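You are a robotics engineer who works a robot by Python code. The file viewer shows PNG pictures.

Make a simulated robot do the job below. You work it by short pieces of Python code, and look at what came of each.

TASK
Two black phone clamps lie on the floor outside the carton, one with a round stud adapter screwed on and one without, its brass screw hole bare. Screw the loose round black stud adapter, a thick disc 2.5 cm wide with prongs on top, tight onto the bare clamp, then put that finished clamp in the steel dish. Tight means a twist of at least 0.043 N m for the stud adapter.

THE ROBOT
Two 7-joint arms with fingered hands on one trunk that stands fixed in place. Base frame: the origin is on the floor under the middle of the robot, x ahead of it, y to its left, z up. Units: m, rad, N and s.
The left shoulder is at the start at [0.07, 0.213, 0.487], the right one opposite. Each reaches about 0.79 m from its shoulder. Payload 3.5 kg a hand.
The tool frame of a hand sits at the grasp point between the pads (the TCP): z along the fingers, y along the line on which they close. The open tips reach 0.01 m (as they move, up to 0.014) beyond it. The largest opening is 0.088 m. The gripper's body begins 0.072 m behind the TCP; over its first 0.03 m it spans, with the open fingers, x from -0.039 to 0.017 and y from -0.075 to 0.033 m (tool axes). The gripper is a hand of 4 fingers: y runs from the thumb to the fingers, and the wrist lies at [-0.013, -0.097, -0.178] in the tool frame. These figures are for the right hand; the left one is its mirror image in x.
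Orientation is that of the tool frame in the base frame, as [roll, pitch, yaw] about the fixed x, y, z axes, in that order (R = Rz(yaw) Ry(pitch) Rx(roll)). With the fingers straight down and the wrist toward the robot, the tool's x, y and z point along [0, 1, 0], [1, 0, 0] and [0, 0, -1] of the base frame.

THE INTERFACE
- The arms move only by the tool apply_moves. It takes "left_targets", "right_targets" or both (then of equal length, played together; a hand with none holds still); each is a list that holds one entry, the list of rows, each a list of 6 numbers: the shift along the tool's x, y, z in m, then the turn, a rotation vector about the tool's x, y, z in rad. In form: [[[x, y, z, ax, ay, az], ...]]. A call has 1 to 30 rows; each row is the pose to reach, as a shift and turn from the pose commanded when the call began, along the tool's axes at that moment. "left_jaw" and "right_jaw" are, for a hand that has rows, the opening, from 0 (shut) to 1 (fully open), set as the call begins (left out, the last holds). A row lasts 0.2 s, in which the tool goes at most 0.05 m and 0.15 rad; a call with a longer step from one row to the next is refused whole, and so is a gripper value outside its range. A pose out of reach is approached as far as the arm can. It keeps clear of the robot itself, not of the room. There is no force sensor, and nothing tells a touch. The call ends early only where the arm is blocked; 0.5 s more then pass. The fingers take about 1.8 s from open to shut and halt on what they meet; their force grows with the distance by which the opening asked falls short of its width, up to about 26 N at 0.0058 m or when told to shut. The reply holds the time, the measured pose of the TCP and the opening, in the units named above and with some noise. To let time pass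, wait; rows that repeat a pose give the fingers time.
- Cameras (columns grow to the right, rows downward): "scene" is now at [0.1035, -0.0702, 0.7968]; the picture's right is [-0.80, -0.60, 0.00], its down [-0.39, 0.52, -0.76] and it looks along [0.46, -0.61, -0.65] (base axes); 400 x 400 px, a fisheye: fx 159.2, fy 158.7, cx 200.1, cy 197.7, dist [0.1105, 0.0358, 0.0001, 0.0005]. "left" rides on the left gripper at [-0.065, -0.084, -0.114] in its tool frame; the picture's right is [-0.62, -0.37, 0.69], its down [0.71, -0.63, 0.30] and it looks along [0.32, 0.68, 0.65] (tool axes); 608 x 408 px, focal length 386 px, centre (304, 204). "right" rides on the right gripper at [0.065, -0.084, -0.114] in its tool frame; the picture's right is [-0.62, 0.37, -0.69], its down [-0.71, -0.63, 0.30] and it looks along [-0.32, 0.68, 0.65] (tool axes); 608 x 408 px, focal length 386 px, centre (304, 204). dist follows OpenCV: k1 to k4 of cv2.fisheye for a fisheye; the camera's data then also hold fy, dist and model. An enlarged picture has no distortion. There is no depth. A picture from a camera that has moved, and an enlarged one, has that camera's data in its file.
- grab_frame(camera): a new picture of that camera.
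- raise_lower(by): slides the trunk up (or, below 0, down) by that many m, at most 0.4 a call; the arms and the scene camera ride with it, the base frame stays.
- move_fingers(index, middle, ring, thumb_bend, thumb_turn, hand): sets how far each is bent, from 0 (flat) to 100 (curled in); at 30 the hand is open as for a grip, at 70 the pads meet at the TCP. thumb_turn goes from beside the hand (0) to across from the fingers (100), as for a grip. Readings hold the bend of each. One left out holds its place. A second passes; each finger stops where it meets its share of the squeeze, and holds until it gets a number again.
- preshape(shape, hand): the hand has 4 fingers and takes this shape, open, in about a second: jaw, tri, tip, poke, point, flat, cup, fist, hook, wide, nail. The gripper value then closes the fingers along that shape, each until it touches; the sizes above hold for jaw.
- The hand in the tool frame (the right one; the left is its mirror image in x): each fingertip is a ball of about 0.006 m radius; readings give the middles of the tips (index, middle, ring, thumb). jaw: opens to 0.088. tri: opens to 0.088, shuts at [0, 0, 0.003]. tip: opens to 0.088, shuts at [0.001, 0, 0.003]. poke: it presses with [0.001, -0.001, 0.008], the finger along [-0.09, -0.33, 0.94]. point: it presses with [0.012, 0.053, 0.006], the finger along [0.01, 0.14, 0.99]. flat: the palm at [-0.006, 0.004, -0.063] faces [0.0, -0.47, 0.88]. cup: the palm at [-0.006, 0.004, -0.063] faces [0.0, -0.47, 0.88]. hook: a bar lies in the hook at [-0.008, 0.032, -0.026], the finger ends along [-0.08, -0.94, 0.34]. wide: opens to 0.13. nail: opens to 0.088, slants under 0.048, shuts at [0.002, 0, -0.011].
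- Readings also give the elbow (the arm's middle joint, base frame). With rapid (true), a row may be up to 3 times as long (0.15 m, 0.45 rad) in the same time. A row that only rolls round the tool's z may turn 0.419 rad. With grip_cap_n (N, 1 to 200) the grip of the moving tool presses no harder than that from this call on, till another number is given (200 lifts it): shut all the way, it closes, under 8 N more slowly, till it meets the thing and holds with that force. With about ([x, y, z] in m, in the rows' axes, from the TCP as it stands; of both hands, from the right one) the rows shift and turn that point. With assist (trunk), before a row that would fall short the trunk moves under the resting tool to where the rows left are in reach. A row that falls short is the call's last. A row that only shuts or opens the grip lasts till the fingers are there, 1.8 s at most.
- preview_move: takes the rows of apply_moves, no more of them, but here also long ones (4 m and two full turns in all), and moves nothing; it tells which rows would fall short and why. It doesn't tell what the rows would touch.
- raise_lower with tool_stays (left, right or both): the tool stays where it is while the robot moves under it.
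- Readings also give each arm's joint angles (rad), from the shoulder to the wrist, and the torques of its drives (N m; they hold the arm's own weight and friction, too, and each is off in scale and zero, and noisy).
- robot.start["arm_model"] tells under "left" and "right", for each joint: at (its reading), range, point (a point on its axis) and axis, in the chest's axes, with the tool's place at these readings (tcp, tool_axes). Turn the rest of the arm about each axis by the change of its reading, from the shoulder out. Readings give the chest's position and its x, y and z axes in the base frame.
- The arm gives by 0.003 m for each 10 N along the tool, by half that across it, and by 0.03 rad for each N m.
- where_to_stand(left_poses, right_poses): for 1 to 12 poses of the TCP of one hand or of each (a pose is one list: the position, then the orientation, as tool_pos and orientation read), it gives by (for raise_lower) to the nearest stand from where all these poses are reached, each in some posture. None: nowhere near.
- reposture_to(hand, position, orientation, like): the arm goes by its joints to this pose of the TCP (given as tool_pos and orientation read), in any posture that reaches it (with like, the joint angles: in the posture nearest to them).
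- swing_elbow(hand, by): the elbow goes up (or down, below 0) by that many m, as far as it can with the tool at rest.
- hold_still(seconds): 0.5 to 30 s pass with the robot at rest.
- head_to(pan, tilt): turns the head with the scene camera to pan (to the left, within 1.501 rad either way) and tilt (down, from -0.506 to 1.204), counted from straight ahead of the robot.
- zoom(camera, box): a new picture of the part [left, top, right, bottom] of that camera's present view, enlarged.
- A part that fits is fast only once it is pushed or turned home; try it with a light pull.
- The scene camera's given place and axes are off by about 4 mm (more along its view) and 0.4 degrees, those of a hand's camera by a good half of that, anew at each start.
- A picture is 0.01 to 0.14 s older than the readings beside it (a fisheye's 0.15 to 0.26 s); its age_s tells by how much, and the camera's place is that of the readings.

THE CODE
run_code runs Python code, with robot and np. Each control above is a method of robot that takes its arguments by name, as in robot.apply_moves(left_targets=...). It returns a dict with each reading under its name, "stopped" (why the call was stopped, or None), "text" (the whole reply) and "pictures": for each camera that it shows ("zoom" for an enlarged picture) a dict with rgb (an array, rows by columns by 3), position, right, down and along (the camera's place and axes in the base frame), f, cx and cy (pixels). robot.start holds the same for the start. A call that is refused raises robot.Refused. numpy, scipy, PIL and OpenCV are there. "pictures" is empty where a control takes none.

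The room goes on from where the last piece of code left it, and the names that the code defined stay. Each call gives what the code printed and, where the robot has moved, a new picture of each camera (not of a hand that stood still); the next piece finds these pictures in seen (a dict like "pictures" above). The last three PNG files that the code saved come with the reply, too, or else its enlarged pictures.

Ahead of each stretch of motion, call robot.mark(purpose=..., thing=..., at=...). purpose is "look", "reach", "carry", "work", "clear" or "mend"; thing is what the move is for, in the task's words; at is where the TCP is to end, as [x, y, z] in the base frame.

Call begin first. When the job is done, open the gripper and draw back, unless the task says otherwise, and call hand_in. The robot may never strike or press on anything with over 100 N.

Request:
begin()

```text
The code runs in /workdir/runs/start0.
clock: 0.0
left_tool_pos: [0.4717, -0.0708, 0.2524]
left_orientation: [-3.139, -0.001, 1.572]
left_opening: 0.0876
left_shape: jaw
left_bend: [30.0, 30.0, 30.0, 30.0, 97.0]
left_fingertips: [[-0.0054, 0.0491, 0.0023], [0.0088, 0.0497, 0.0026], [0.0229, 0.0506, 0.0], [0.0, -0.0503, 0.0009]]
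left_joint angles: [1.969, -0.157, 1.173, 1.677, 1.241, 0.283, 0.267]
left_joint torques: [13.0, 2.63, 4.59, -1.7, 0.11, 0.44, -0.08]
left_elbow: [0.3411, 0.1363, 0.588]
right_tool_pos: [0.35, -0.3907, 0.2398]
right_orientation: [-3.141, -0.003, 1.57]
right_opening: 0.0876
right_shape: jaw
right_bend: [30.0, 30.0, 30.0, 30.0, 97.0]
right_fingertips: [[0.0048, 0.0495, 0.0009], [-0.0088, 0.0502, 0.0035], [-0.0229, 0.0498, 0.0002], [0.0001, -0.05, 0.0014]]
right_joint angles: [2.527, 0.396, -0.906, 2.374, -0.787, 0.298, -0.974]
right_joint torques: [7.86, -5.64, -0.39, -1.86, -0.9, 0.36, 0.0]
right_elbow: [0.2378, -0.348, 0.6922]
trunk travel left (down, up): [-0.05, 0.79]
chest position: [0.0007, -0.0003, 0.4866]
chest axes: [[1.0, 0.0, -0.0027], [0.0, 1.0, 0.0017], [0.0027, -0.0017, 1.0]]
head pan, tilt: [-0.93, 0.7]
at 0 s; pictures: scene, right, left
```

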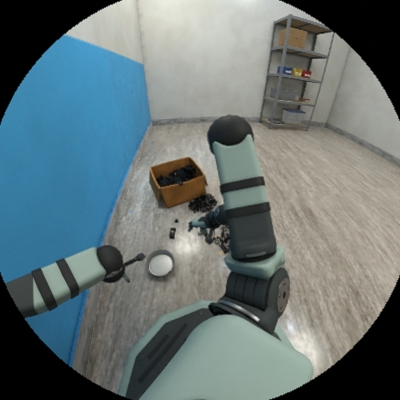

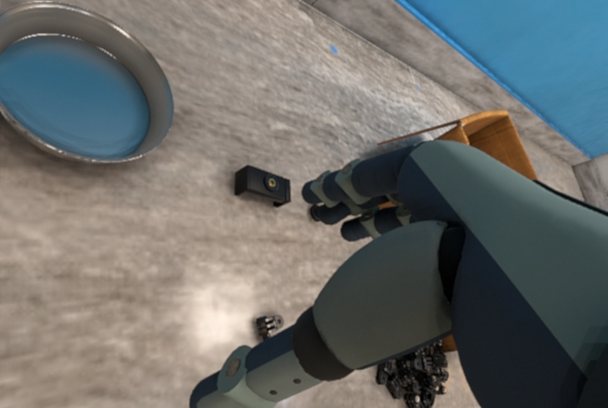

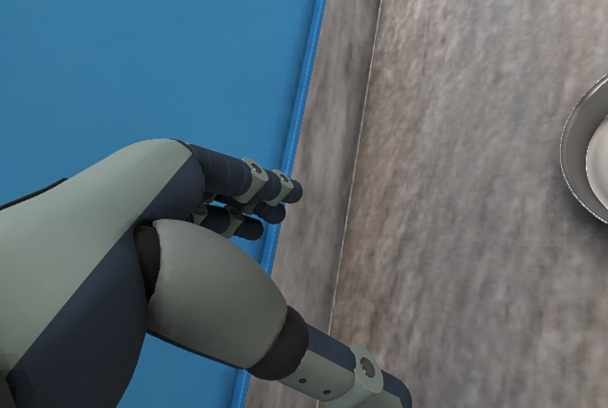

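```python
import json
print(robot.start.keys())
print(robot.start['arm_model'])
for k,p in robot.start['pictures'].items():
    print(k,{a:b for a,b in p.items() if a!='rgb'})
z=robot.zoom(camera='scene',box=[140,170,250,280])
print(z['text'])
z1=robot.zoom(camera='right',box=[210,140,330,230])
z2=robot.zoom(camera='right',box=[220,290,320,360])
```

```text
dict_keys(['stopped', 'text', 'clock', 'left_tool_pos', 'left_orientation', 'left_opening', 'left_shape', 'left_bend', 'left_fingertips', 'left_joint angles', 'left_joint torques', 'left_elbow', 'right_tool_pos', 'right_orientation', 'right_opening', 'right_shape', 'right_bend', 'right_fingertips', 'right_joint angles', 'right_joint torques', 'right_elbow', 'trunk travel left (down, up)', 'chest position', 'chest axes', 'head pan, tilt', 'pictures', 'arm_model'])
{'left': {'at': [1.96786, -0.15743, 1.17321, 1.67674, 1.24058, 0.28274, 0.26634], 'range': [[-1.15192, 2.96706], [-0.40143, 2.56563], [-2.56563, 2.56563], [0.03491, 2.51327], [-1.46608, 1.46608], [-2.00713, 2.00713], [-3.00197, 3.00197]], 'point': [[0.0687, 0.1462, 0.0001], [0.0687, 0.2137, 0.0], [0.1492, 0.1999, 0.034], [0.3376, 0.1413, 0.1016], [0.3464, -0.0631, 0.0118], [0.3729, -0.0579, -0.0553], [0.4062, -0.058, -0.0991]], 'axis': [[0.0, -1.0, 0.0017], [-0.3893, 0.0016, 0.9211], [-0.9097, 0.1562, -0.3847], [0.4149, 0.3809, -0.8263], [0.9065, -0.2517, 0.3391], [-0.2091, -0.9651, -0.1575], [-0.6053, 0.0012, 0.796]], 'slides': [False, False, False, False, False, False, False], 'tcp': [0.4706, -0.0708, -0.2327], 'tool_axes': [[-0.0004, 1.0, -0.0018], [1.0, 0.0005, 0.0043], [0.0043, -0.0018, -1.0]]}, 'right': {'at': [2.52724, 0.39636, -0.90583, 2.37312, -0.78732, 0.29915, -0.97354], 'range': [[-1.15192, 2.96706], [-0.40143, 2.56563], [-2.56563, 2.56563], [0.03491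, 2.51327], [-1.46608, 1.46608], [-2.00713, 2.00713], [-3.00197, 3.00197]], 'point': [[0.0687, -0.1446, 0.0006], [0.0687, -0.212, 0.0007], [0.1156, -0.2461, 0.0676], [0.2345, -0.3466, 0.2064], [0.2186, -0.4201, -0.0041], [0.2509, -0.4027, -0.0664], [0.2842, -0.4028, -0.1101]], 'axis': [[0.0, -1.0, 0.0017], [0.8187, -0.001, -0.5742], [0.5297, -0.3848, 0.7559], [0.7811, 0.5688, -0.2578], [-0.6059, 0.7901, -0.0926], [-0.6582, -0.5634, -0.4993], [0.6054, -0.0019, -0.7959]], 'slides': [False, False, False, False, False, False, False], 'tcp': [0.3486, -0.3905, -0.2438], 'tool_axes': [[0.0002, 1.0, -0.0023], [1.0, -0.0002, 0.0045], [0.0045, -0.0023, -1.0]]}}
scene {'position': array([ 0.1035, -0.0702,  0.7968]), 'right': array([-0.8015, -0.5979,  0.0012]), 'down': array([-0.3876,  0.5181, -0.7624]), 'along': array([ 0.4553, -0.6116, -0.6471]), 'f': 159.2, 'cx': 200.1, 'cy': 197.7, 'fy': 158.7, 'dist': array([1.105e-01, 3.580e-02, 1.000e-04, 5.000e-04]), 'model': 'fisheye', 'age_s': 0.173}
right {'position': array([ 0.2667, -0.3269,  0.3545]), 'right': array([ 0.3685, -0.6216,  0.6912]), 'down': array([-0.6304, -0.7136, -0.3056]), 'along': array([ 0.6832, -0.3231, -0.6548]), 'f': 386.0, 'cx': 304.0, 'cy': 204.0, 'age_s': 0.029}
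left {'position': array([ 0.3882, -0.1352,  0.364 ]), 'right': array([-0.3701, -0.6196, -0.6922]), 'down': array([-0.6304,  0.7147, -0.3028]), 'along': array([ 0.6823,  0.3244, -0.6552]), 'f': 386.0, 'cx': 304.0, 'cy': 204.0, 'age_s': 0.013}
3.33 times; it has an f, cx and cy of its own
at 0 s; pictures: 002_zoom.png, 003_zoom.png, 004_zoom.png
```

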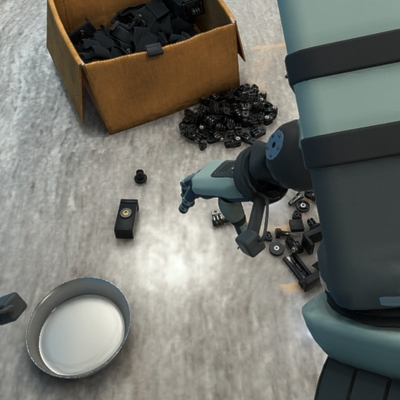

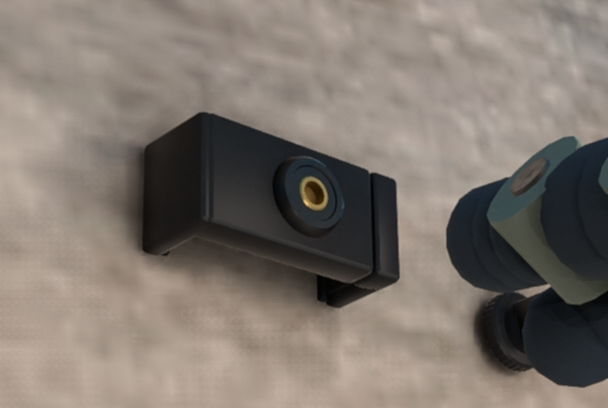

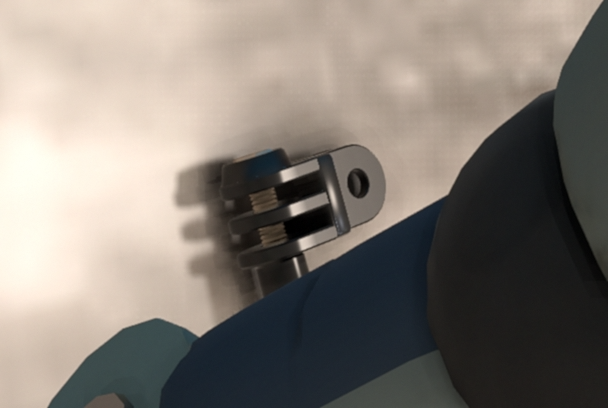

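```python
z3=robot.zoom(camera='scene',box=[160,205,196,245])
z4=robot.zoom(camera='scene',box=[195,212,245,262])
z5=robot.zoom(camera='scene',box=[167,213,185,229])
for z_ in (z3,z4,z5):
    print({a:b for a,b in z_['pictures']['zoom'].items() if a!='rgb'}, z_['pictures']['zoom']['rgb'].shape)
```

```text
{'position': array([ 0.1035, -0.0702,  0.7968]), 'right': array([-0.8015, -0.5979,  0.0012]), 'down': array([-0.3876,  0.5181, -0.7624]), 'along': array([ 0.4553, -0.6116, -0.6471]), 'f': 1492.2, 'cx': 413.3, 'cy': -64.7, 'age_s': 0.173} (400, 400, 3)
{'position': array([ 0.1035, -0.0702,  0.7968]), 'right': array([-0.8015, -0.5979,  0.0012]), 'down': array([-0.3876,  0.5181, -0.7624]), 'along': array([ 0.4553, -0.6116, -0.6471]), 'f': 1186.6, 'cx': 43.1, 'cy': -107.6, 'age_s': 0.173} (400, 400, 3)
{'position': array([ 0.1035, -0.0702,  0.7968]), 'right': array([-0.8015, -0.5979,  0.0012]), 'down': array([-0.3876,  0.5181, -0.7624]), 'along': array([ 0.4553, -0.6116, -0.6471]), 'f': 1492.2, 'cx': 428.8, 'cy': -22.2, 'age_s': 0.173} (400, 400, 3)
at 0 s; pictures: 005_zoom.png, 006_zoom.png, 007_zoom.png
```

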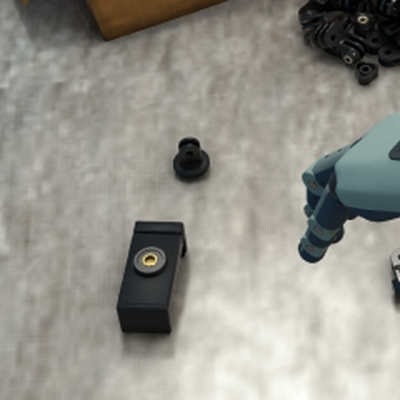

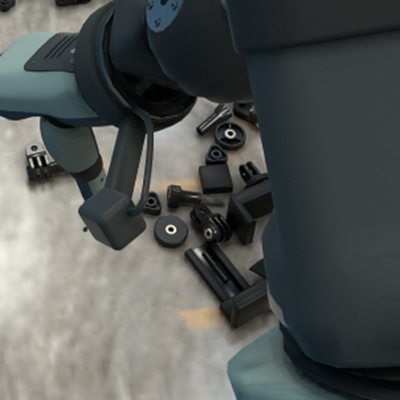

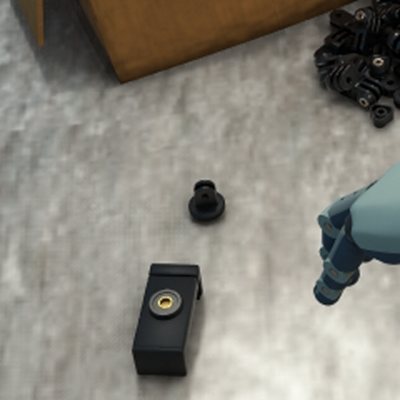

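```python
from PIL import Image
from scipy.spatial.transform import Rotation as Rot
import cv2
def ray(p,u,v):
    d=p['right']*(u-p['cx'])/p['f']+p['down']*(v-p['cy'])/p['f']+p['along']
    return np.array(p['position']),d/np.linalg.norm(d)
def onz(p,u,v,z):
    o,d=ray(p,u,v); return o+d*(z-o[2])/d[2]
def tri(*rs):
    A=np.zeros((3,3));b=np.zeros(3)
    for o,d in rs:
        M=np.eye(3)-np.outer(d,d);A+=M;b+=M@o
    x=np.linalg.solve(A,b)
    return x,[float(np.linalg.norm((np.eye(3)-np.outer(d,d))@(x-o))) for o,d in rs]
def proj(p,x):
    v=np.array(x)-p['position']; z=v@p['along']
    return np.array([p['cx']+p['f']*(v@p['right'])/z,p['cy']+p['f']*(v@p['down'])/z])
def save(p,name,box=None,s=1,gamma=1.0):
    a=p['rgb']
    if box: a=a[box[1]:box[3],box[0]:box[2]]
    a=(255*(a/255.)**gamma).astype(np.uint8)
    im=Image.fromarray(a)
    im=im.resize((int(im.width*s),int(im.height*s)),Image.BICUBIC); im.save(name)
Z1=z1['pictures']['zoom'];Z3=z3['pictures']['zoom'];Z5=z5['pictures']['zoom'];Z0=z['pictures']['zoom']
print('hole',tri(ray(Z1,314,193),ray(Z3,150,260)))
print('adapter',onz(Z3,191,163,0.01),onz(Z1,515,332,0.01))
save(Z3,'a.png',[110,120,230,340],5,0.6)
save(Z1,'b.png',None,2,0.6)
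za=robot.zoom(camera='right',box=[290,185,350,230])
save(za['pictures']['zoom'],'c.png',None,2,0.6)
```

```text
hole (array([ 0.57768785, -0.43322156,  0.04211882]), [0.0019612851196392526, 0.001961285119639318])
adapter [ 0.63471069 -0.52713342  0.01      ] [ 0.63298287 -0.52100293  0.01      ]
at 0 s; pictures: a.png, b.png, c.png
```

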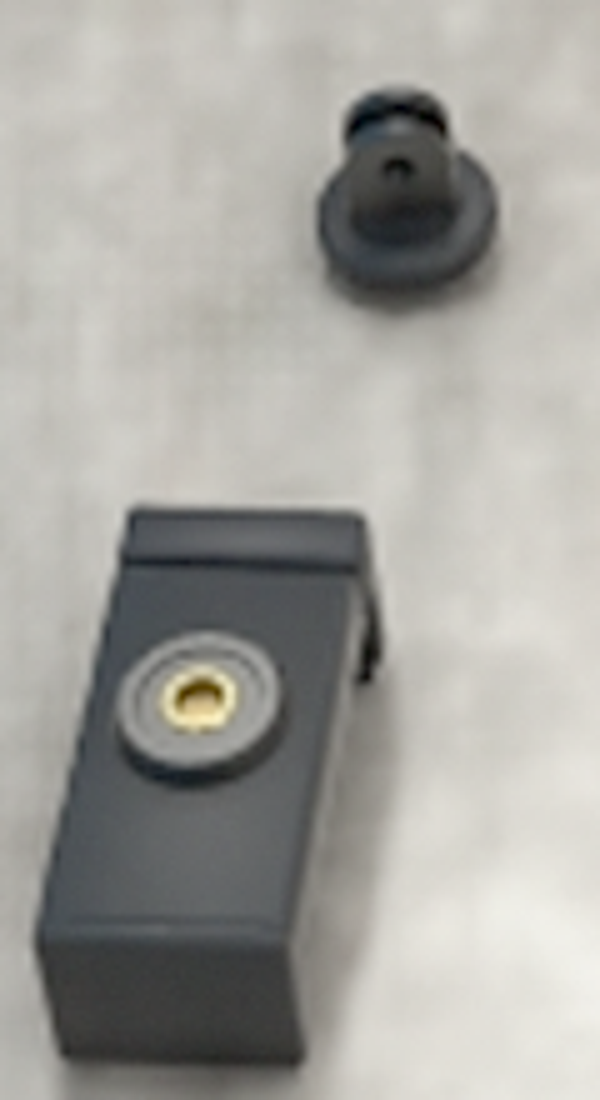

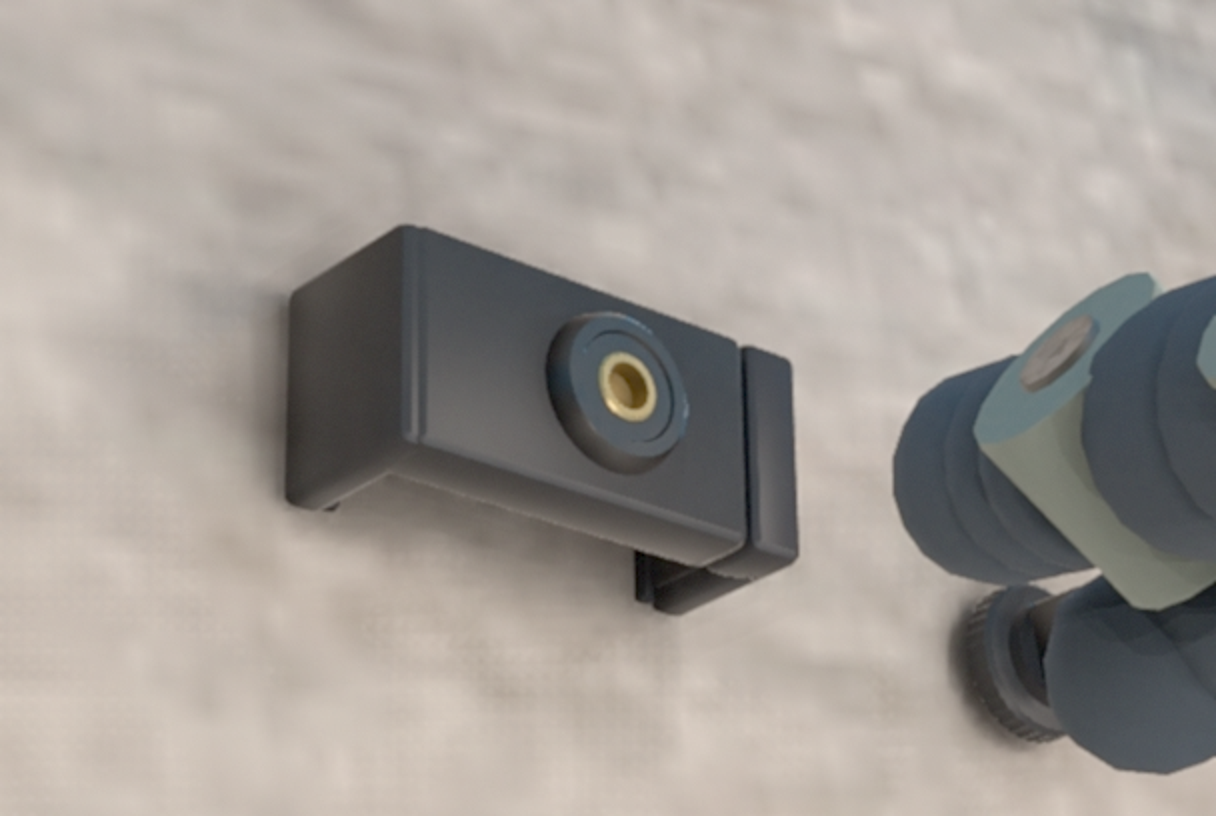

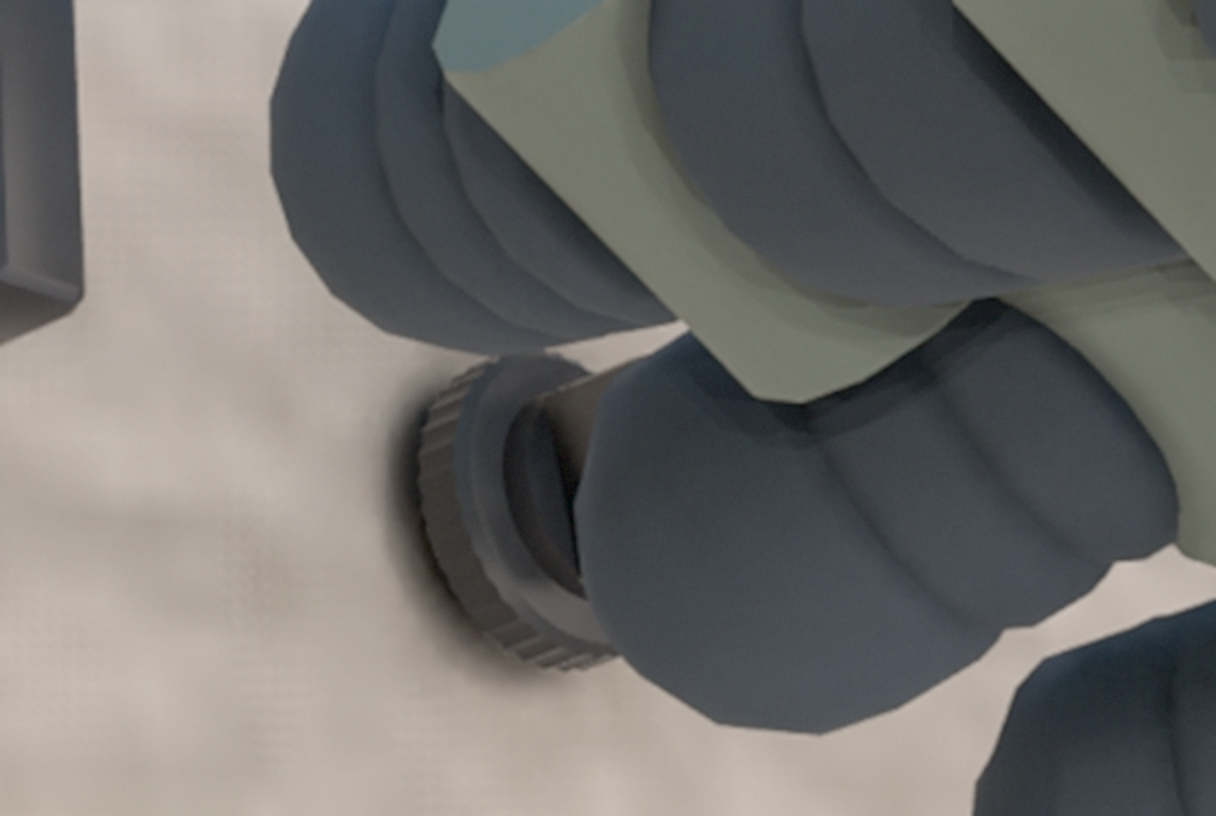

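```python
from scipy.optimize import least_squares
# clamp corners from right zoom (b.png coords /2) and scene zoom (a.png /5 + offset)
def A(u,v): return (110+u/5,120+v/5)
prs={'nearL_top':((408,226),(38,935)),'nearR_top':((410,445),(290,940)),'farL_top':((790,360),(130,512)),'farR_top':((797,555),(362,515)),
 'nearL_bot':((291,297),(60,1060)),'nearR_bot':((288,500),(303,1062)),'hole':((627,386),(199,697))}
for k,(a,b) in prs.items():
    x,e=tri(ray(Z1,a[0]/2,a[1]/2),ray(Z3,*A(*b)))
    print(k,x.round(4),np.round(e,4), onz(Z1,a[0]/2,a[1]/2,0.0 if 'bot' in k else 0.033).round(4),onz(Z3,*A(*b),0.0 if 'bot' in k else 0.033).round(4))
R0=robot.start['pictures']['right']
for uv in [(175,120),(100,163),(30,3),(110,22),(0,115)]:
    print('rim',[onz(R0,*uv,zz).round(3) for zz in (0.03,0.045)])
for uv in [(130,315),(90,277),(26,340),(70,378)]:
    print('rim s',[onz(Z0,*uv,zz).round(3) for zz in (0.03,0.045)])
g=robot.grab_frame(camera='scene'); print(g['text']); print(g.keys())
zz=robot.zoom(camera='scene',box=[135,240,185,290]); ZD=zz['pictures']['zoom']
zz=robot.zoom(camera='scene',box=[90,220,250,380]); ZW=zz['pictures']['zoom']
```

```text
nearL_top [ 0.571  -0.3984  0.0384] [0.0017 0.0017] [ 0.5746 -0.3982  0.033 ] [ 0.5757 -0.4023  0.033 ]
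nearR_top [ 0.545  -0.4153  0.0403] [0.0017 0.0017] [ 0.5498 -0.4159  0.033 ] [ 0.5505 -0.4202  0.033 ]
farL_top [ 0.6091 -0.4517  0.0372] [0.0018 0.0018] [ 0.6121 -0.4514  0.033 ] [ 0.613  -0.4558  0.033 ]
farR_top [ 0.5841 -0.4681  0.0383] [0.0022 0.0022] [ 0.5877 -0.468   0.033 ] [ 0.5887 -0.4733  0.033 ]
nearL_bot [ 0.5713 -0.3981  0.0129] [0.0016 0.0016] [ 0.5811 -0.3995 -0.    ] [ 0.5804 -0.405   0.    ]
nearR_bot [ 0.5443 -0.4136  0.0174] [0.0019 0.0019] [ 0.5567 -0.4165  0.    ] [ 0.5557 -0.423   0.    ]
hole [ 0.5783 -0.4335  0.0416] [0.0022 0.0022] [ 0.5849 -0.4343  0.033 ] [ 0.5852 -0.4399  0.033 ]
rim [array([ 0.543, -0.311,  0.03 ]), array([ 0.53 , -0.312,  0.045])]
rim [array([ 0.449, -0.3  ,  0.03 ]), array([ 0.441, -0.301,  0.045])]
rim [array([ 0.513, -0.166,  0.03 ]), array([ 0.502, -0.173,  0.045])]
rim [array([ 0.567, -0.204,  0.03 ]), array([ 0.554, -0.209,  0.045])]
rim [array([ 0.421, -0.232,  0.03 ]), array([ 0.414, -0.236,  0.045])]
rim s [array([ 0.448, -0.308,  0.03 ]), array([ 0.441, -0.303,  0.045])]
rim s [array([ 0.543, -0.316,  0.03 ]), array([ 0.535, -0.311,  0.045])]
rim s [array([ 0.542, -0.19 ,  0.03 ]), array([ 0.534, -0.188,  0.045])]
rim s [array([ 0.451, -0.193,  0.03 ]), array([ 0.444, -0.191,  0.045])]
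taken
dict_keys(['stopped', 'text', 'taken', 'pictures'])
at 0 s; pictures: 010_zoom.png, 011_zoom.png
```

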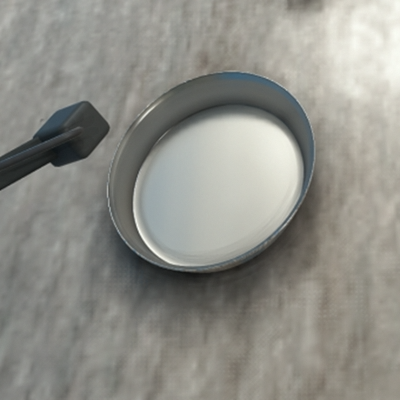

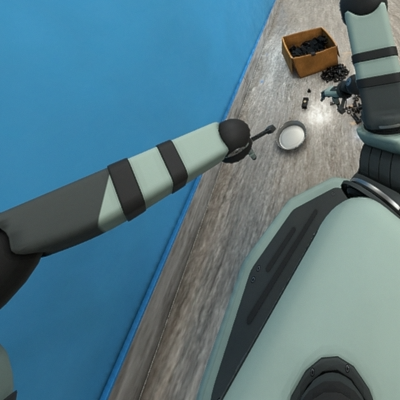

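```python
AM=robot.start['arm_model']
chest0=np.array(robot.start['chest position']); CA=np.array(robot.start['chest axes']).T
def fk(side,q,chest=None,full=False):
    m=AM[side]; R=np.eye(3); t=np.zeros(3); pts=[]; axs=[]
    for i in range(7):
        a=np.array(m['axis'][i]); a=a/np.linalg.norm(a); p=np.array(m['point'][i])
        pts.append(R@p+t); axs.append(R@a)
        th=q[i]-m['at'][i]
        K=np.array([[0,-a[2],a[1]],[a[2],0,-a[0]],[-a[1],a[0],0]])
        Ri=np.eye(3)+np.sin(th)*K+(1-np.cos(th))*K@K
        t=R@(p-Ri@p)+t; R=R@Ri
    c=chest0 if chest is None else chest
    P=CA@(R@np.array(m['tcp'])+t)+c; RR=CA@R@np.array(m['tool_axes']).T
    if full: return P,RR,np.array([CA@p+c for p in pts]),np.array([CA@a for a in axs])
    return P,RR
def ik(side,P,R,q0,chest=None,w=0.02,margin=0.04,iters=60):
    rg=np.array(AM[side]['range']); lo=rg[:,0]+margin; hi=rg[:,1]-margin
    q=np.clip(np.array(q0,float),lo,hi)
    for it in range(iters):
        p,r,pts,axs=fk(side,q,chest,True)
        e=np.r_[P-p,0.2*Rot.from_matrix(R@r.T).as_rotvec()]
        if np.linalg.norm(e)<2e-4: break
        J=np.vstack([np.cross(axs,p-pts).T,0.2*axs.T])
        act=np.ones(7)
        for k in range(4):
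            Ja=J*act
            dq=Ja.T@np.linalg.solve(Ja@Ja.T+1e-4*np.eye(6),e)
            bad=((q<=lo+1e-9)&(dq<0))|((q>=hi-1e-9)&(dq>0))
            if not bad.any(): break
            act[bad]=0
        n=np.abs(dq).max()
        if n>0.3: dq*=0.3/n
        q=np.clip(q+dq,lo,hi)
    return q,np.linalg.norm(e)
def Rdown(yaw):  # yaw: heading of tool y in base (0 = +x)
    return Rot.from_euler('xyz',[np.pi,0,np.pi/2+yaw]).as_matrix()
qR0=np.array(robot.start['right_joint angles']);qL0=np.array(robot.start['left_joint angles'])
print(fk('right',qR0)); print(Rdown(0).round(2))
ch=chest0-[0,0,0.05]
def yawrange(P,chest,side='right',q0=qR0,y0=0):
    q,e=ik(side,P,Rdown(y0),q0,chest,iters=200)
    if e>1e-3: return None
    out=[]
    for s in (-1,1):
        qq=q.copy(); y=y0
        while abs(y)<5:
            q2,e=ik(side,P,Rdown(y+s*0.1),qq,chest)
            if e>1e-3: break
            qq=q2;y+=s*0.1
        out.append(round(y,1))
    return out
for chz in (0,-0.05):
  print('trunk',chz)
  for x in (0.25,0.3,0.35,0.4,0.45,0.5):
    print(x,[(y,yawrange(np.array([x,y,0.04]),chest0+[0,0,chz])) for y in (-0.3,-0.2,-0.1,0,0.1)])
print('adapter',yawrange(np.array([0.635,-0.524,0.011]),ch,y0=-0.5),'clamp',yawrange(np.array([0.59,-0.435,0.02]),ch,y0=-0.5))
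L0=robot.start['pictures']['left']
print([onz(L0,*uv,0).round(3) for uv in [(325,20),(285,200),(245,400),(378,20),(352,170),(325,380)]])
```

```text
(array([ 0.34815858, -0.39004751,  0.24099692]), array([[-5.69523567e-04,  1.00001363e+00,  9.39081111e-05],
       [ 1.00000395e+00,  5.54587530e-04, -9.46273774e-06],
       [-1.04157193e-05,  9.34426981e-05, -1.00001786e+00]]))
[[ 0.  1.  0.]
 [ 1. -0. -0.]
 [ 0.  0. -1.]]
trunk 0
0.25 [(-0.3, [-0.7, 3.1]), (-0.2, [-0.1, 3.2]), (-0.1, [-0.6, 0.4]), (0, [-0.3, 3.3]), (0.1, [-0.4, 3.0])]
0.3 [(-0.3, [-1.5, 3.2]), (-0.2, [-1.1, 3.3]), (-0.1, [-0.7, 3.3]), (0, [-0.5, 3.3]), (0.1, None)]
0.35 [(-0.3, [-4.3, 3.4]), (-0.2, [-1.2, 3.3]), (-0.1, [-0.9, 3.3]), (0, [-0.3, 3.2]), (0.1, [0, 2.8])]
0.4 [(-0.3, [-4.5, 3.6]), (-0.2, [-4.1, 3.5]), (-0.1, [-3.9, 3.2]), (0, [-0.6, 3.4]), (0.1, [-0.2, 2.6])]
0.45 [(-0.3, [-4.3, 3.6]), (-0.2, [-3.9, 3.7]), (-0.1, [-1.7, 4.2]), (0, [-0.8, 3.1]), (0.1, [-0.9, 2.3])]
0.5 [(-0.3, [-3.0, 2.3]), (-0.2, [-3.0, 3.1]), (-0.1, [-1.4, 2.6]), (0, [-1.5, 2.3]), (0.1, [-0.7, 1.9])]
trunk -0.05
0.25 [(-0.3, [-0.3, 3.0]), (-0.2, None), (-0.1, [-0.3, 0.6]), (0, [-0.1, 3.4]), (0.1, None)]
0.3 [(-0.3, [-1.3, 3.1]), (-0.2, [-0.8, 0]), (-0.1, [-0.5, 3.4]), (0, None), (0.1, None)]
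0.35 [(-0.3, [-4.1, 3.3]), (-0.2, [-3.8, 3.3]), (-0.1, [-3.5, 3.4]), (0, [-0.2, 3.3]), (0.1, None)]
0.4 [(-0.3, [-4.3, 3.5]), (-0.2, [-3.9, 3.4]), (-0.1, [-3.7, 3.4]), (0, [-0.6, 3.2]), (0.1, [-0.1, 2.7])]
0.45 [(-0.3, [-4.4, 3.8]), (-0.2, [-4.1, 3.6]), (-0.1, [-1.9, 3.8]), (0, [-0.7, 3.4]), (0.1, [-0.2, 2.5])]
0.5 [(-0.3, [-4.6, 3.9]), (-0.2, [-4.3, 4.1]), (-0.1, [-1.5, 4.5]), (0, [-0.8, 2.6]), (0.1, [-0.8, 2.1])]
adapter None clamp [-1.7, 0.7]
[array([ 1.027, -0.168,  0.   ]), array([0.805, 0.069, 0.   ]), array([0.605, 0.27 , 0.   ]), array([ 0.904, -0.212,  0.   ]), array([ 0.741, -0.041,  0.   ]), array([0.552, 0.135, 0.   ])]
at 0 s; pictures: none, as the robot has not moved
```

```python
def eul(R): return Rot.from_matrix(R).as_euler('xyz').tolist()
PA=np.array([0.636,-0.524,0.011]); PC=np.array([0.59,-0.435,0.018])
for y in np.arange(-2,1.1,0.25):
    q,e=ik('right',PA,Rdown(y),qR0,ch,iters=300,margin=0.01)
    q2,e2=ik('right',PC,Rdown(y),qR0,ch,iters=300,margin=0.01)
    w=robot.where_to_stand(right_poses=[list(PA)+eul(Rdown(y))])
    w2=robot.where_to_stand(right_poses=[list(PC)+eul(Rdown(y))])
    print(round(y,2),round(e,4),q.round(2),w['text'][:60].replace('\n',' '),'|',round(e2,4),q2.round(2),w2['text'][:60].replace('\n',' '))
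```

```text
-2.0 0.0822 [ 1.21  0.33 -0.61  0.05 -0.01 -1.2   1.88] by: None | 0.0206 [ 1.31  0.12 -0.59  0.34  0.   -1.17  1.97] by: None
-1.75 0.0628 [ 1.32  0.24 -0.66  0.34  0.01 -0.92  1.68] by: None | 0.0002 [ 1.22  0.15 -0.55  0.2   0.15 -1.1   1.65] by: None
-1.5 0.0447 [ 1.3   0.25 -0.64  0.34  0.01 -0.77  1.47] by: None | 0.0 [ 1.42  0.1  -0.22  0.63  0.51 -0.63  1.11] by: None
-1.25 0.0303 [ 1.19  0.34 -0.55  0.12 -0.   -0.72  1.24] by: None | 0.0001 [ 1.54  0.13 -0.17  0.88  0.44 -0.33  0.93] by: None
-1.0 0.0196 [ 1.18  0.38 -0.41  0.13 -0.   -0.58  0.93] by: None | 0.0 [ 1.61  0.18 -0.16  1.03  0.32 -0.11  0.74] by: 0.0
-0.75 0.0121 [ 1.29  0.41 -0.17  0.34  0.01 -0.36  0.48] by: None | 0.0 [ 1.65  0.24 -0.18  1.12  0.16  0.04  0.5 ] by: 0.0
-0.5 0.0133 [ 1.13  0.49  0.23  0.09 -0.01 -0.45 -0.03] by: None | 0.0 [ 1.66  0.31 -0.21  1.14 -0.04  0.12  0.25] by: 0.0
-0.25 0.0194 [ 1.09  0.53  0.59  0.04 -0.02 -0.52 -0.54] by: None | 0.0 [ 1.65  0.38 -0.23  1.1  -0.25  0.11 -0.02] by: 0.0
0.0 0.0322 [ 1.09  0.57  0.83  0.08 -0.01 -0.62 -0.95] by: None | 0.0001 [ 1.6   0.46 -0.23  0.98 -0.45  0.03 -0.26] by: None
0.25 0.0482 [ 1.09  0.61  0.95  0.1  -0.01 -0.74 -1.25] by: None | 0.0 [ 1.49  0.54 -0.17  0.77 -0.62 -0.15 -0.44] by: None
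0.5 0.0679 [ 1.17  0.74  0.96  0.34  0.01 -0.77 -1.5 ] by: None | 0.0002 [ 1.22  0.62  0.2   0.31 -0.71 -0.55 -0.64] by: None
0.75 0.0897 [ 1.16  0.75  0.96  0.34  0.   -0.91 -1.69] by: None | 0.0048 [ 1.18  0.64  0.92  0.28  0.   -0.95 -1.65] by: None
1.0 0.1097 [ 1.08  0.65  0.97  0.11 -0.01 -1.16 -1.86] by: None | 0.026 [ 1.24  0.69  0.87  0.42  0.01 -1.   -1.84] by: None
at 0 s; pictures: scene
```

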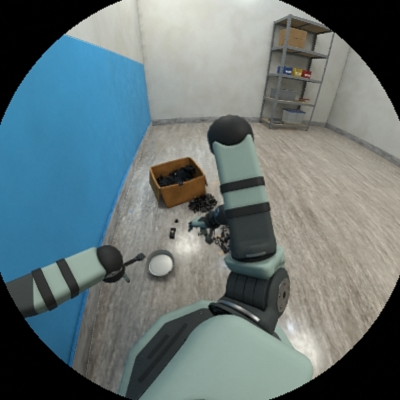

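```python
def Rof(o): return Rot.from_euler('xyz',o).as_matrix()
cmd={s:(np.array(robot.start[s+'_tool_pos']),Rof(robot.start[s+'_orientation'])) for s in ('left','right')}
def rel(side,P,R,base=None):
    p0,R0_=cmd[side] if base is None else base
    return list(R0_.T@(np.array(P)-p0))+list(Rot.from_matrix(R0_.T@R).as_rotvec())
def lean(yaw,ax=0,ay=0): return Rdown(yaw)@Rot.from_rotvec([ax,ay,0]).as_matrix()
def pv(P,R):
    r=robot.preview_move(right_targets=[[rel('right',P+[0,0,0.08],R),rel('right',P,R)]])
    return r['text']
print(lean(-0.6,-0.2)[:,2], lean(-0.6,0,-0.2)[:,2])
print('clamp',pv(PC,Rdown(-0.96)))
print('clamp0',pv(PC,Rdown(0)))
print('clamp w',pv(PC,Rdown(0.61)))
for zt in (0.011,0.025):
  for a in (0,-0.1,-0.2,-0.3,-0.5):
    P=np.array([0.636,-0.524,zt])
    q,e=ik('right',P,lean(-0.6,a),qR0,ch,iters=300,margin=0.0)
    print(zt,a,round(e,4),q.round(2),pv(P,lean(-0.6,a)))
```

```text
[ 0.16396887 -0.11217714 -0.98006658] [-0.11217714 -0.16396887 -0.98006658]
clamp every row is in reach
right fingertips at the last pose, as now bent (base frame): [[0.622, -0.473, 0.017], [0.611, -0.482, 0.016], [0.6, -0.49, 0.019], [0.561, -0.395, 0.018]]
clamp0 every row is in reach
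right fingertips at the last pose, as now bent (base frame): [[0.639, -0.431, 0.017], [0.64, -0.445, 0.016], [0.64, -0.459, 0.019], [0.54, -0.436, 0.018]]
clamp w right hand would fall short: row 2 (row 2: the arm is stretched; short by 0.029 m and 0.0 rad; the last pose is in reach with the trunk moved by -0.05 m; with assist the robot looks for a place from which the rows are in reach)
right fingertips at the last pose, as now bent (base frame): [[0.627, -0.404, 0.017], [0.636, -0.415, 0.016], [0.644, -0.426, 0.019], [0.549, -0.465, 0.018]]
0.011 0 0.0126 [ 1.15  0.46  0.07  0.1  -0.01 -0.45  0.19] right hand would fall short: row 2 (row 2: the arm is stretched; short by 0.07 m and 0.0 rad; no clear posture reaches the last pose from here; with assist the robot looks for a place from which the rows are in reach)
right fingertips at the last pose, as now bent (base frame): [[0.679, -0.548, 0.01], [0.672, -0.561, 0.009], [0.664, -0.572, 0.012], [0.594, -0.497, 0.011]]
0.011 -0.1 0.0001 [ 1.22  0.45 -0.09  0.29 -0.03 -0.23  0.31] right hand would fall short: row 2 (row 2: the arm is stretched; short by 0.044 m and 0.0 rad; the last pose is in reach with the trunk moved by -0.05 m; with assist the robot looks for a place from which the rows are in reach)
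right fingertips at the last pose, as now bent (base frame): [[0.679, -0.548, 0.015], [0.672, -0.561, 0.014], [0.664, -0.572, 0.017], [0.595, -0.497, 0.006]]
0.011 -0.2 0.0001 [ 1.34  0.44 -0.06  0.55  0.03  0.03  0.24] right hand would fall short: row 2 (row 2: the arm is stretched; short by 0.028 m and 0.0 rad; the last pose is in reach with the trunk moved by -0.05 m; with assist the robot looks for a place from which the rows are in reach)
right fingertips at the last pose, as now bent (base frame): [[0.679, -0.548, 0.02], [0.672, -0.56, 0.019], [0.663, -0.571, 0.022], [0.595, -0.497, 0.001]]
0.011 -0.3 0.0 [1.36 0.45 0.01 0.65 0.08 0.21 0.17] right hand would fall short: row 2 (row 2: the arm is stretched; short by 0.017 m and 0.0 rad; the last pose is in reach with the trunk moved by -0.05 m; with assist the robot looks for a place from which the rows are in reach)
right fingertips at the last pose, as now bent (base frame): [[0.678, -0.547, 0.025], [0.671, -0.56, 0.024], [0.662, -0.571, 0.027], [0.597, -0.498, -0.004]]
0.011 -0.5 0.0 [ 1.31  0.51  0.23  0.72  0.11  0.53 -0.01] right hand would fall short: row 2 (row 2: the arm is stretched; short by 0.013 m and 0.0 rad; the last pose is in reach with the trunk moved by -0.05 m; with assist the robot looks for a place from which the rows are in reach)
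right fingertips at the last pose, as now bent (base frame): [[0.675, -0.545, 0.034], [0.668, -0.558, 0.034], [0.659, -0.569, 0.036], [0.6, -0.5, -0.013]]
0.025 0 0.0049 [ 1.28  0.47  0.04  0.29  0.01 -0.37  0.16] right hand would fall short: row 2 (row 2: the arm is stretched; short by 0.058 m and 0.0 rad; no clear posture reaches the last pose from here; with assist the robot looks for a place from which the rows are in reach)
right fingertips at the last pose, as now bent (base frame): [[0.679, -0.548, 0.024], [0.672, -0.56, 0.023], [0.664, -0.572, 0.026], [0.594, -0.497, 0.025]]
0.025 -0.1 0.0 [ 1.36  0.44 -0.14  0.49 -0.04 -0.15  0.3 ] right hand would fall short: row 2 (row 2: the arm is stretched; short by 0.031 m and 0.0 rad; the last pose is in reach with the trunk moved by -0.05 m; with assist the robot looks for a place from which the rows are in reach)
right fingertips at the last pose, as now bent (base frame): [[0.679, -0.548, 0.029], [0.672, -0.56, 0.028], [0.664, -0.572, 0.031], [0.595, -0.497, 0.02]]
0.025 -0.2 0.0 [ 1.42  0.44 -0.1   0.66  0.03  0.06  0.24] right hand would fall short: row 2 (row 2: the arm is stretched; short by 0.013 m and 0.0 rad; the last pose is in reach with the trunk moved by -0.05 m; with assist the robot looks for a place from which the rows are in reach)
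right fingertips at the last pose, as now bent (base frame): [[0.679, -0.548, 0.034], [0.672, -0.56, 0.033], [0.663, -0.571, 0.036], [0.595, -0.497, 0.015]]
0.025 -0.3 0.0 [ 1.43  0.45 -0.03  0.75  0.08  0.23  0.18] right hand would fall short: row 2 (row 2: the arm is stretched; short by 0.004 m and 0.0 rad; the last pose is in reach with the trunk moved by -0.05 m; with assist the robot looks for a place from which the rows are in reach)
right fingertips at the last pose, as now bent (base frame): [[0.678, -0.547, 0.039], [0.671, -0.56, 0.038], [0.662, -0.571, 0.041], [0.597, -0.498, 0.01]]
0.025 -0.5 0.0001 [ 1.38  0.51  0.19  0.81  0.11  0.55 -0.  ] every row is in reach
right fingertips at the last pose, as now bent (base frame): [[0.675, -0.545, 0.048], [0.668, -0.558, 0.048], [0.659, -0.568, 0.05], [0.6, -0.5, 0.001]]
at 0 s; pictures: scene
```

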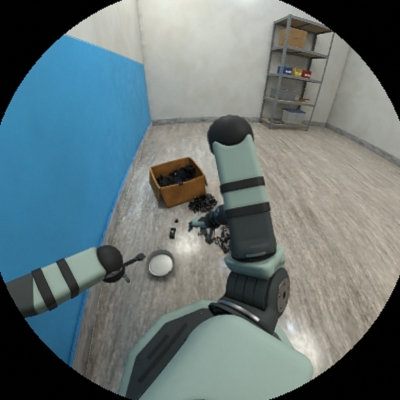

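```python
from scipy.spatial.transform import Slerp
from scipy.interpolate import PchipInterpolator
cmd={'left':(np.array([0.4715,-0.0708,0.2522]),Rdown(0)),'right':(np.array([0.35,-0.3905,0.24]),Rdown(0))}
last=robot.start; LOG=[]
def meas(side,r=None):
    r=r or last
    return np.array(r[side+'_tool_pos']),Rof(r[side+'_orientation'])
def report(r,sides=('right',)):
    global last
    last=r; LOG.append(r)
    print('t',r['clock'],'stopped',r['stopped'],'chest',r['chest position'])
    for s in sides:
        p,R=meas(s,r); pc,Rc=cmd[s]
        print(s,'pos',p,'err mm',((p-pc)*1000).round(1),'rot err',Rot.from_matrix(R@Rc.T).as_rotvec().round(4),'open',r[s+'_opening'],'bend',r[s+'_bend'])
        print('  tips',r[s+'_fingertips'],'\n  q',r[s+'_joint angles'],'tau',r[s+'_joint torques'])
def path(side,wps,vmax=0.04,wmax=0.13,n=None,start=None,ease=True):
    """smooth path through waypoints (P,R); returns list of absolute poses"""
    p0,R0_=cmd[side] if start is None else start
    Ps=[p0]+[np.array(w[0],float) for w in wps]; Rs=[R0_]+[w[1] for w in wps]
    d=[max(np.linalg.norm(Ps[i+1]-Ps[i])/vmax,Rot.from_matrix(Rs[i].T@Rs[i+1]).magnitude()/wmax,1e-3) for i in range(len(wps))]
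    s=np.r_[0,np.cumsum(d)]
    fp=PchipInterpolator(s,np.array(Ps)) if len(wps)>1 else (lambda t: Ps[0]+(Ps[1]-Ps[0])*t/s[-1])
    fr=Slerp(s,Rot.from_matrix(np.array(Rs)))
    N=n or max(1,int(np.ceil(s[-1]*(1.15 if ease else 1))))
    while True:
        u=np.arange(1,N+1)/N
        if ease: u=0.65*u+0.35*(0.5-0.5*np.cos(np.pi*u))
        out=[(np.array(fp(min(t,s[-1]))),fr(min(t,s[-1])).as_matrix()) for t in u*s[-1]]
        al=[(p0,R0_)]+out
        ok=all(np.linalg.norm(al[i+1][0]-al[i][0])<0.049 and Rot.from_matrix(al[i][1].T@al[i+1][1]).magnitude()<0.148 for i in range(N))
        if ok: return out
        N+=1
def go(right=None,left=None,preview=False,show=True,**kw):
    a={}
    if right and left:
        n=max(len(right),len(left)); right=right+[right[-1]]*(n-len(right)); left=left+[left[-1]]*(n-len(left))
    if right: a['right_targets']=[[[float(v) for v in rel('right',*w)] for w in right]]
    if left: a['left_targets']=[[[float(v) for v in rel('left',*w)] for w in left]]
    if preview:
        r=robot.preview_move(**a); print(r['text']); return r
    r=robot.apply_moves(**a,**kw)
    if right: cmd['right']=right[-1]
    if left: cmd['left']=left[-1]
    if show: report(r,[s for s,x in (('right',right),('left',left)) if x])
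    return r
print([onz(Z1,*np.array(uv)/2,0.026).round(4) for uv in [(408,226),(410,445),(790,360),(797,555)]])
YC=np.arctan2(-0.0525,0.0377); print(YC)
PC=np.array([0.5858,-0.4345,0.0])
robot.mark(purpose='reach',thing='bare phone clamp',at=[0.586,-0.4345,0.016])
r=robot.raise_lower(by=-0.05)
dz=r['chest position'][2]-chest0[2]
for s in cmd: cmd[s]=(cmd[s][0]+[0,0,-0.05],cmd[s][1])
report(r,('right','left'))
r=robot.preshape(shape='tri',hand='right'); report(r)
pth=path('right',[(PC+[-0.03,0.005,0.125],Rdown(YC*0.9)),(PC+[0,0,0.09],Rdown(YC))])
go(right=pth,preview=True)
r=go(right=pth)
H1=r['pictures']['right']
```

```text
[array([ 0.5813, -0.3998,  0.026 ]), array([ 0.556 , -0.4178,  0.026 ]), array([ 0.6196, -0.4541,  0.026 ]), array([ 0.5947, -0.4711,  0.026 ])]
-0.9480288605220982
t 1.2 stopped None chest [0.0005, -0.0021, 0.4366]
right pos [ 0.3503 -0.3902  0.1909] err mm [0.3 0.3 0.9] rot err [ 0.003   0.0006 -0.0008] open 0.0876 bend [30.0, 30.0, 30.0, 30.0, 97.0]
  tips [[0.0048, 0.0495, 0.0009], [-0.0088, 0.0502, 0.0035], [-0.0229, 0.0498, 0.0002], [0.0001, -0.05, 0.0014]] 
  q [2.527, 0.394, -0.906, 2.372, -0.787, 0.297, -0.97] tau [7.39, -5.16, -0.15, -2.07, -0.85, 0.47, -0.07]
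left pos [ 0.4734 -0.0705  0.1996] err mm [ 1.9  0.3 -2.6] rot err [0.001  0.0026 0.0012] open 0.0876 bend [30.0, 30.0, 30.0, 30.0, 97.0]
  tips [[-0.0054, 0.0491, 0.0023], [0.0088, 0.0497, 0.0026], [0.0229, 0.0506, 0.0], [0.0, -0.0503, 0.0009]] 
  q [1.967, -0.157, 1.173, 1.674, 1.239, 0.281, 0.262] tau [12.7, 2.13, 4.4, -1.97, 0.04, 0.52, -0.11]
t 2.1 stopped None chest [0.0005, -0.0021, 0.4366]
right pos [ 0.3502 -0.3902  0.1905] err mm [0.2 0.3 0.5] rot err [ 0.003   0.0006 -0.0008] open 0.0864 bend [31.0, 30.0, 92.0, 30.0, 97.0]
  tips [[0.0065, 0.0487, 0.0021], [-0.0067, 0.0504, 0.0031], [-0.0216, -0.0062, -0.0411], [0.0001, -0.05, 0.0014]] 
  q [2.525, 0.396, -0.904, 2.372, -0.787, 0.298, -0.97] tau [7.88, -5.45, -0.31, -1.83, -0.89, 0.37, -0.02]
every row is in reach
right fingertips at the last pose, as now bent (base frame): [[0.62, -0.471, 0.088], [0.609, -0.48, 0.087], [0.565, -0.442, 0.132], [0.556, -0.394, 0.089]]
t 5.0 stopped None chest [0.0009, -0.0019, 0.4366]
right pos [ 0.586  -0.4362  0.0907] err mm [ 0.2 -1.7  0.7] rot err [-0.0007 -0.0017 -0.0028] open 0.0864 bend [31.0, 30.0, 95.0, 30.0, 97.0]
  tips [[0.0065, 0.0487, 0.0021], [-0.0067, 0.0504, 0.0031], [-0.021, -0.0061, -0.0461], [0.0001, -0.05, 0.0014]] 
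  q [1.85, 0.096, -0.344, 1.314, 0.161, -0.087, 0.784] tau [16.16, -1.27, -1.87, -3.63, 0.5, 0.39, -0.05]
Traceback (most recent call last):
  File "code8", line 59, in <module>
    H1=r['pictures']['right']
       ~~~~~~~~~~~~~^^^^^^^^^
KeyError: 'right'
at 5 s; pictures: scene, right, left
```

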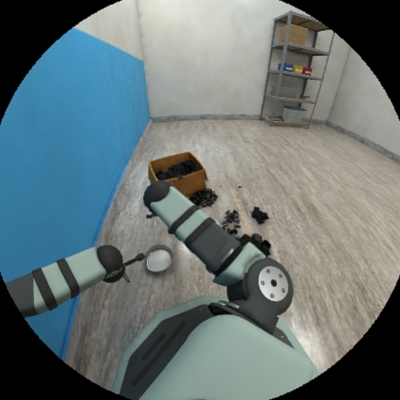

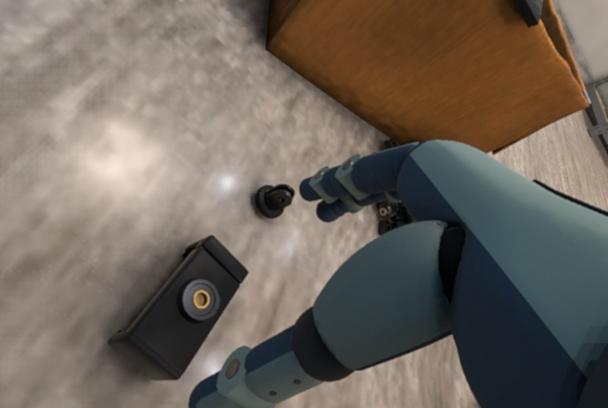

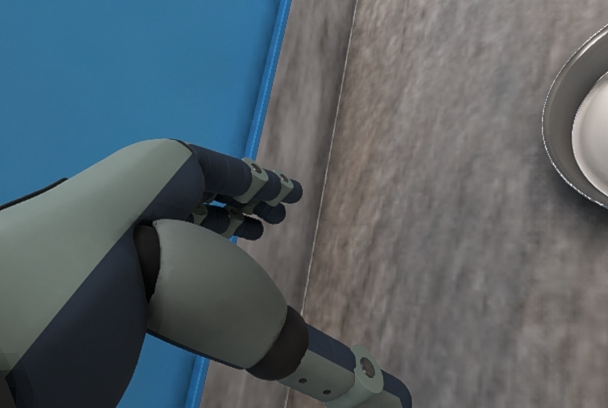

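```python
H1=seen['right']
def zoom(cam,box): return robot.zoom(camera=cam,box=[int(b) for b in box])['pictures']['zoom']
ZA1=zoom('right',[224,167,324,234]); ZC1=zoom('right',[60,228,300,389]); ZS1=zoom('scene',[210,190,290,270])
save(ZA1,'a.png',None,2,0.55); save(ZC1,'b.png',None,2,0.6); save(ZS1,'c.png',None,2,0.7)
print({a:b for a,b in ZA1.items() if a!='rgb'})
print(r['text'])
```

```text
{'position': array([ 0.5904, -0.3304,  0.2059]), 'right': array([-0.292 , -0.6598,  0.6923]), 'down': array([-0.9471,  0.0985, -0.3055]), 'along': array([ 0.1333, -0.7449, -0.6537]), 'f': 2347.1, 'cx': 486.4, 'cy': 225.3, 'age_s': 0.048}
clock: 5.0
left_tool_pos: [0.4734, -0.0706, 0.1992]
left_orientation: [-3.139, -0.001, 1.572]
left_opening: 0.0876
left_shape: jaw
left_bend: [30.0, 30.0, 30.0, 30.0, 97.0]
left_fingertips: [[-0.0054, 0.0491, 0.0023], [0.0088, 0.0497, 0.0026], [0.0229, 0.0506, 0.0], [0.0, -0.0503, 0.0009]]
left_joint angles: [1.967, -0.159, 1.173, 1.674, 1.241, 0.283, 0.264]
left_joint torques: [12.93, 2.72, 4.62, -1.58, 0.15, 0.45, -0.11]
left_elbow: [0.3396, 0.1392, 0.5401]
right_tool_pos: [0.586, -0.4362, 0.0907]
right_orientation: [3.14, -0.001, 0.62]
right_opening: 0.0864
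right_shape: tri
right_bend: [31.0, 30.0, 95.0, 30.0, 97.0]
right_fingertips: [[0.0065, 0.0487, 0.0021], [-0.0067, 0.0504, 0.0031], [-0.021, -0.0061, -0.0461], [0.0001, -0.05, 0.0014]]
right_joint angles: [1.85, 0.096, -0.344, 1.314, 0.161, -0.087, 0.784]
right_joint torques: [16.16, -1.27, -1.87, -3.63, 0.5, 0.39, -0.05]
right_elbow: [0.3573, -0.2515, 0.4884]
right joints allow a turn about the tool's z of: [1.047, -1.396]
trunk travel left (down, up): [0.0, 0.84]
chest position: [0.0009, -0.0019, 0.4366]
chest axes: [[1.0, 0.0, -0.0036], [0.0, 1.0, 0.0013], [0.0036, -0.0013, 1.0]]
head pan, tilt: [-0.93, 0.7]
at 5 s; pictures: a.png, b.png, c.png
```

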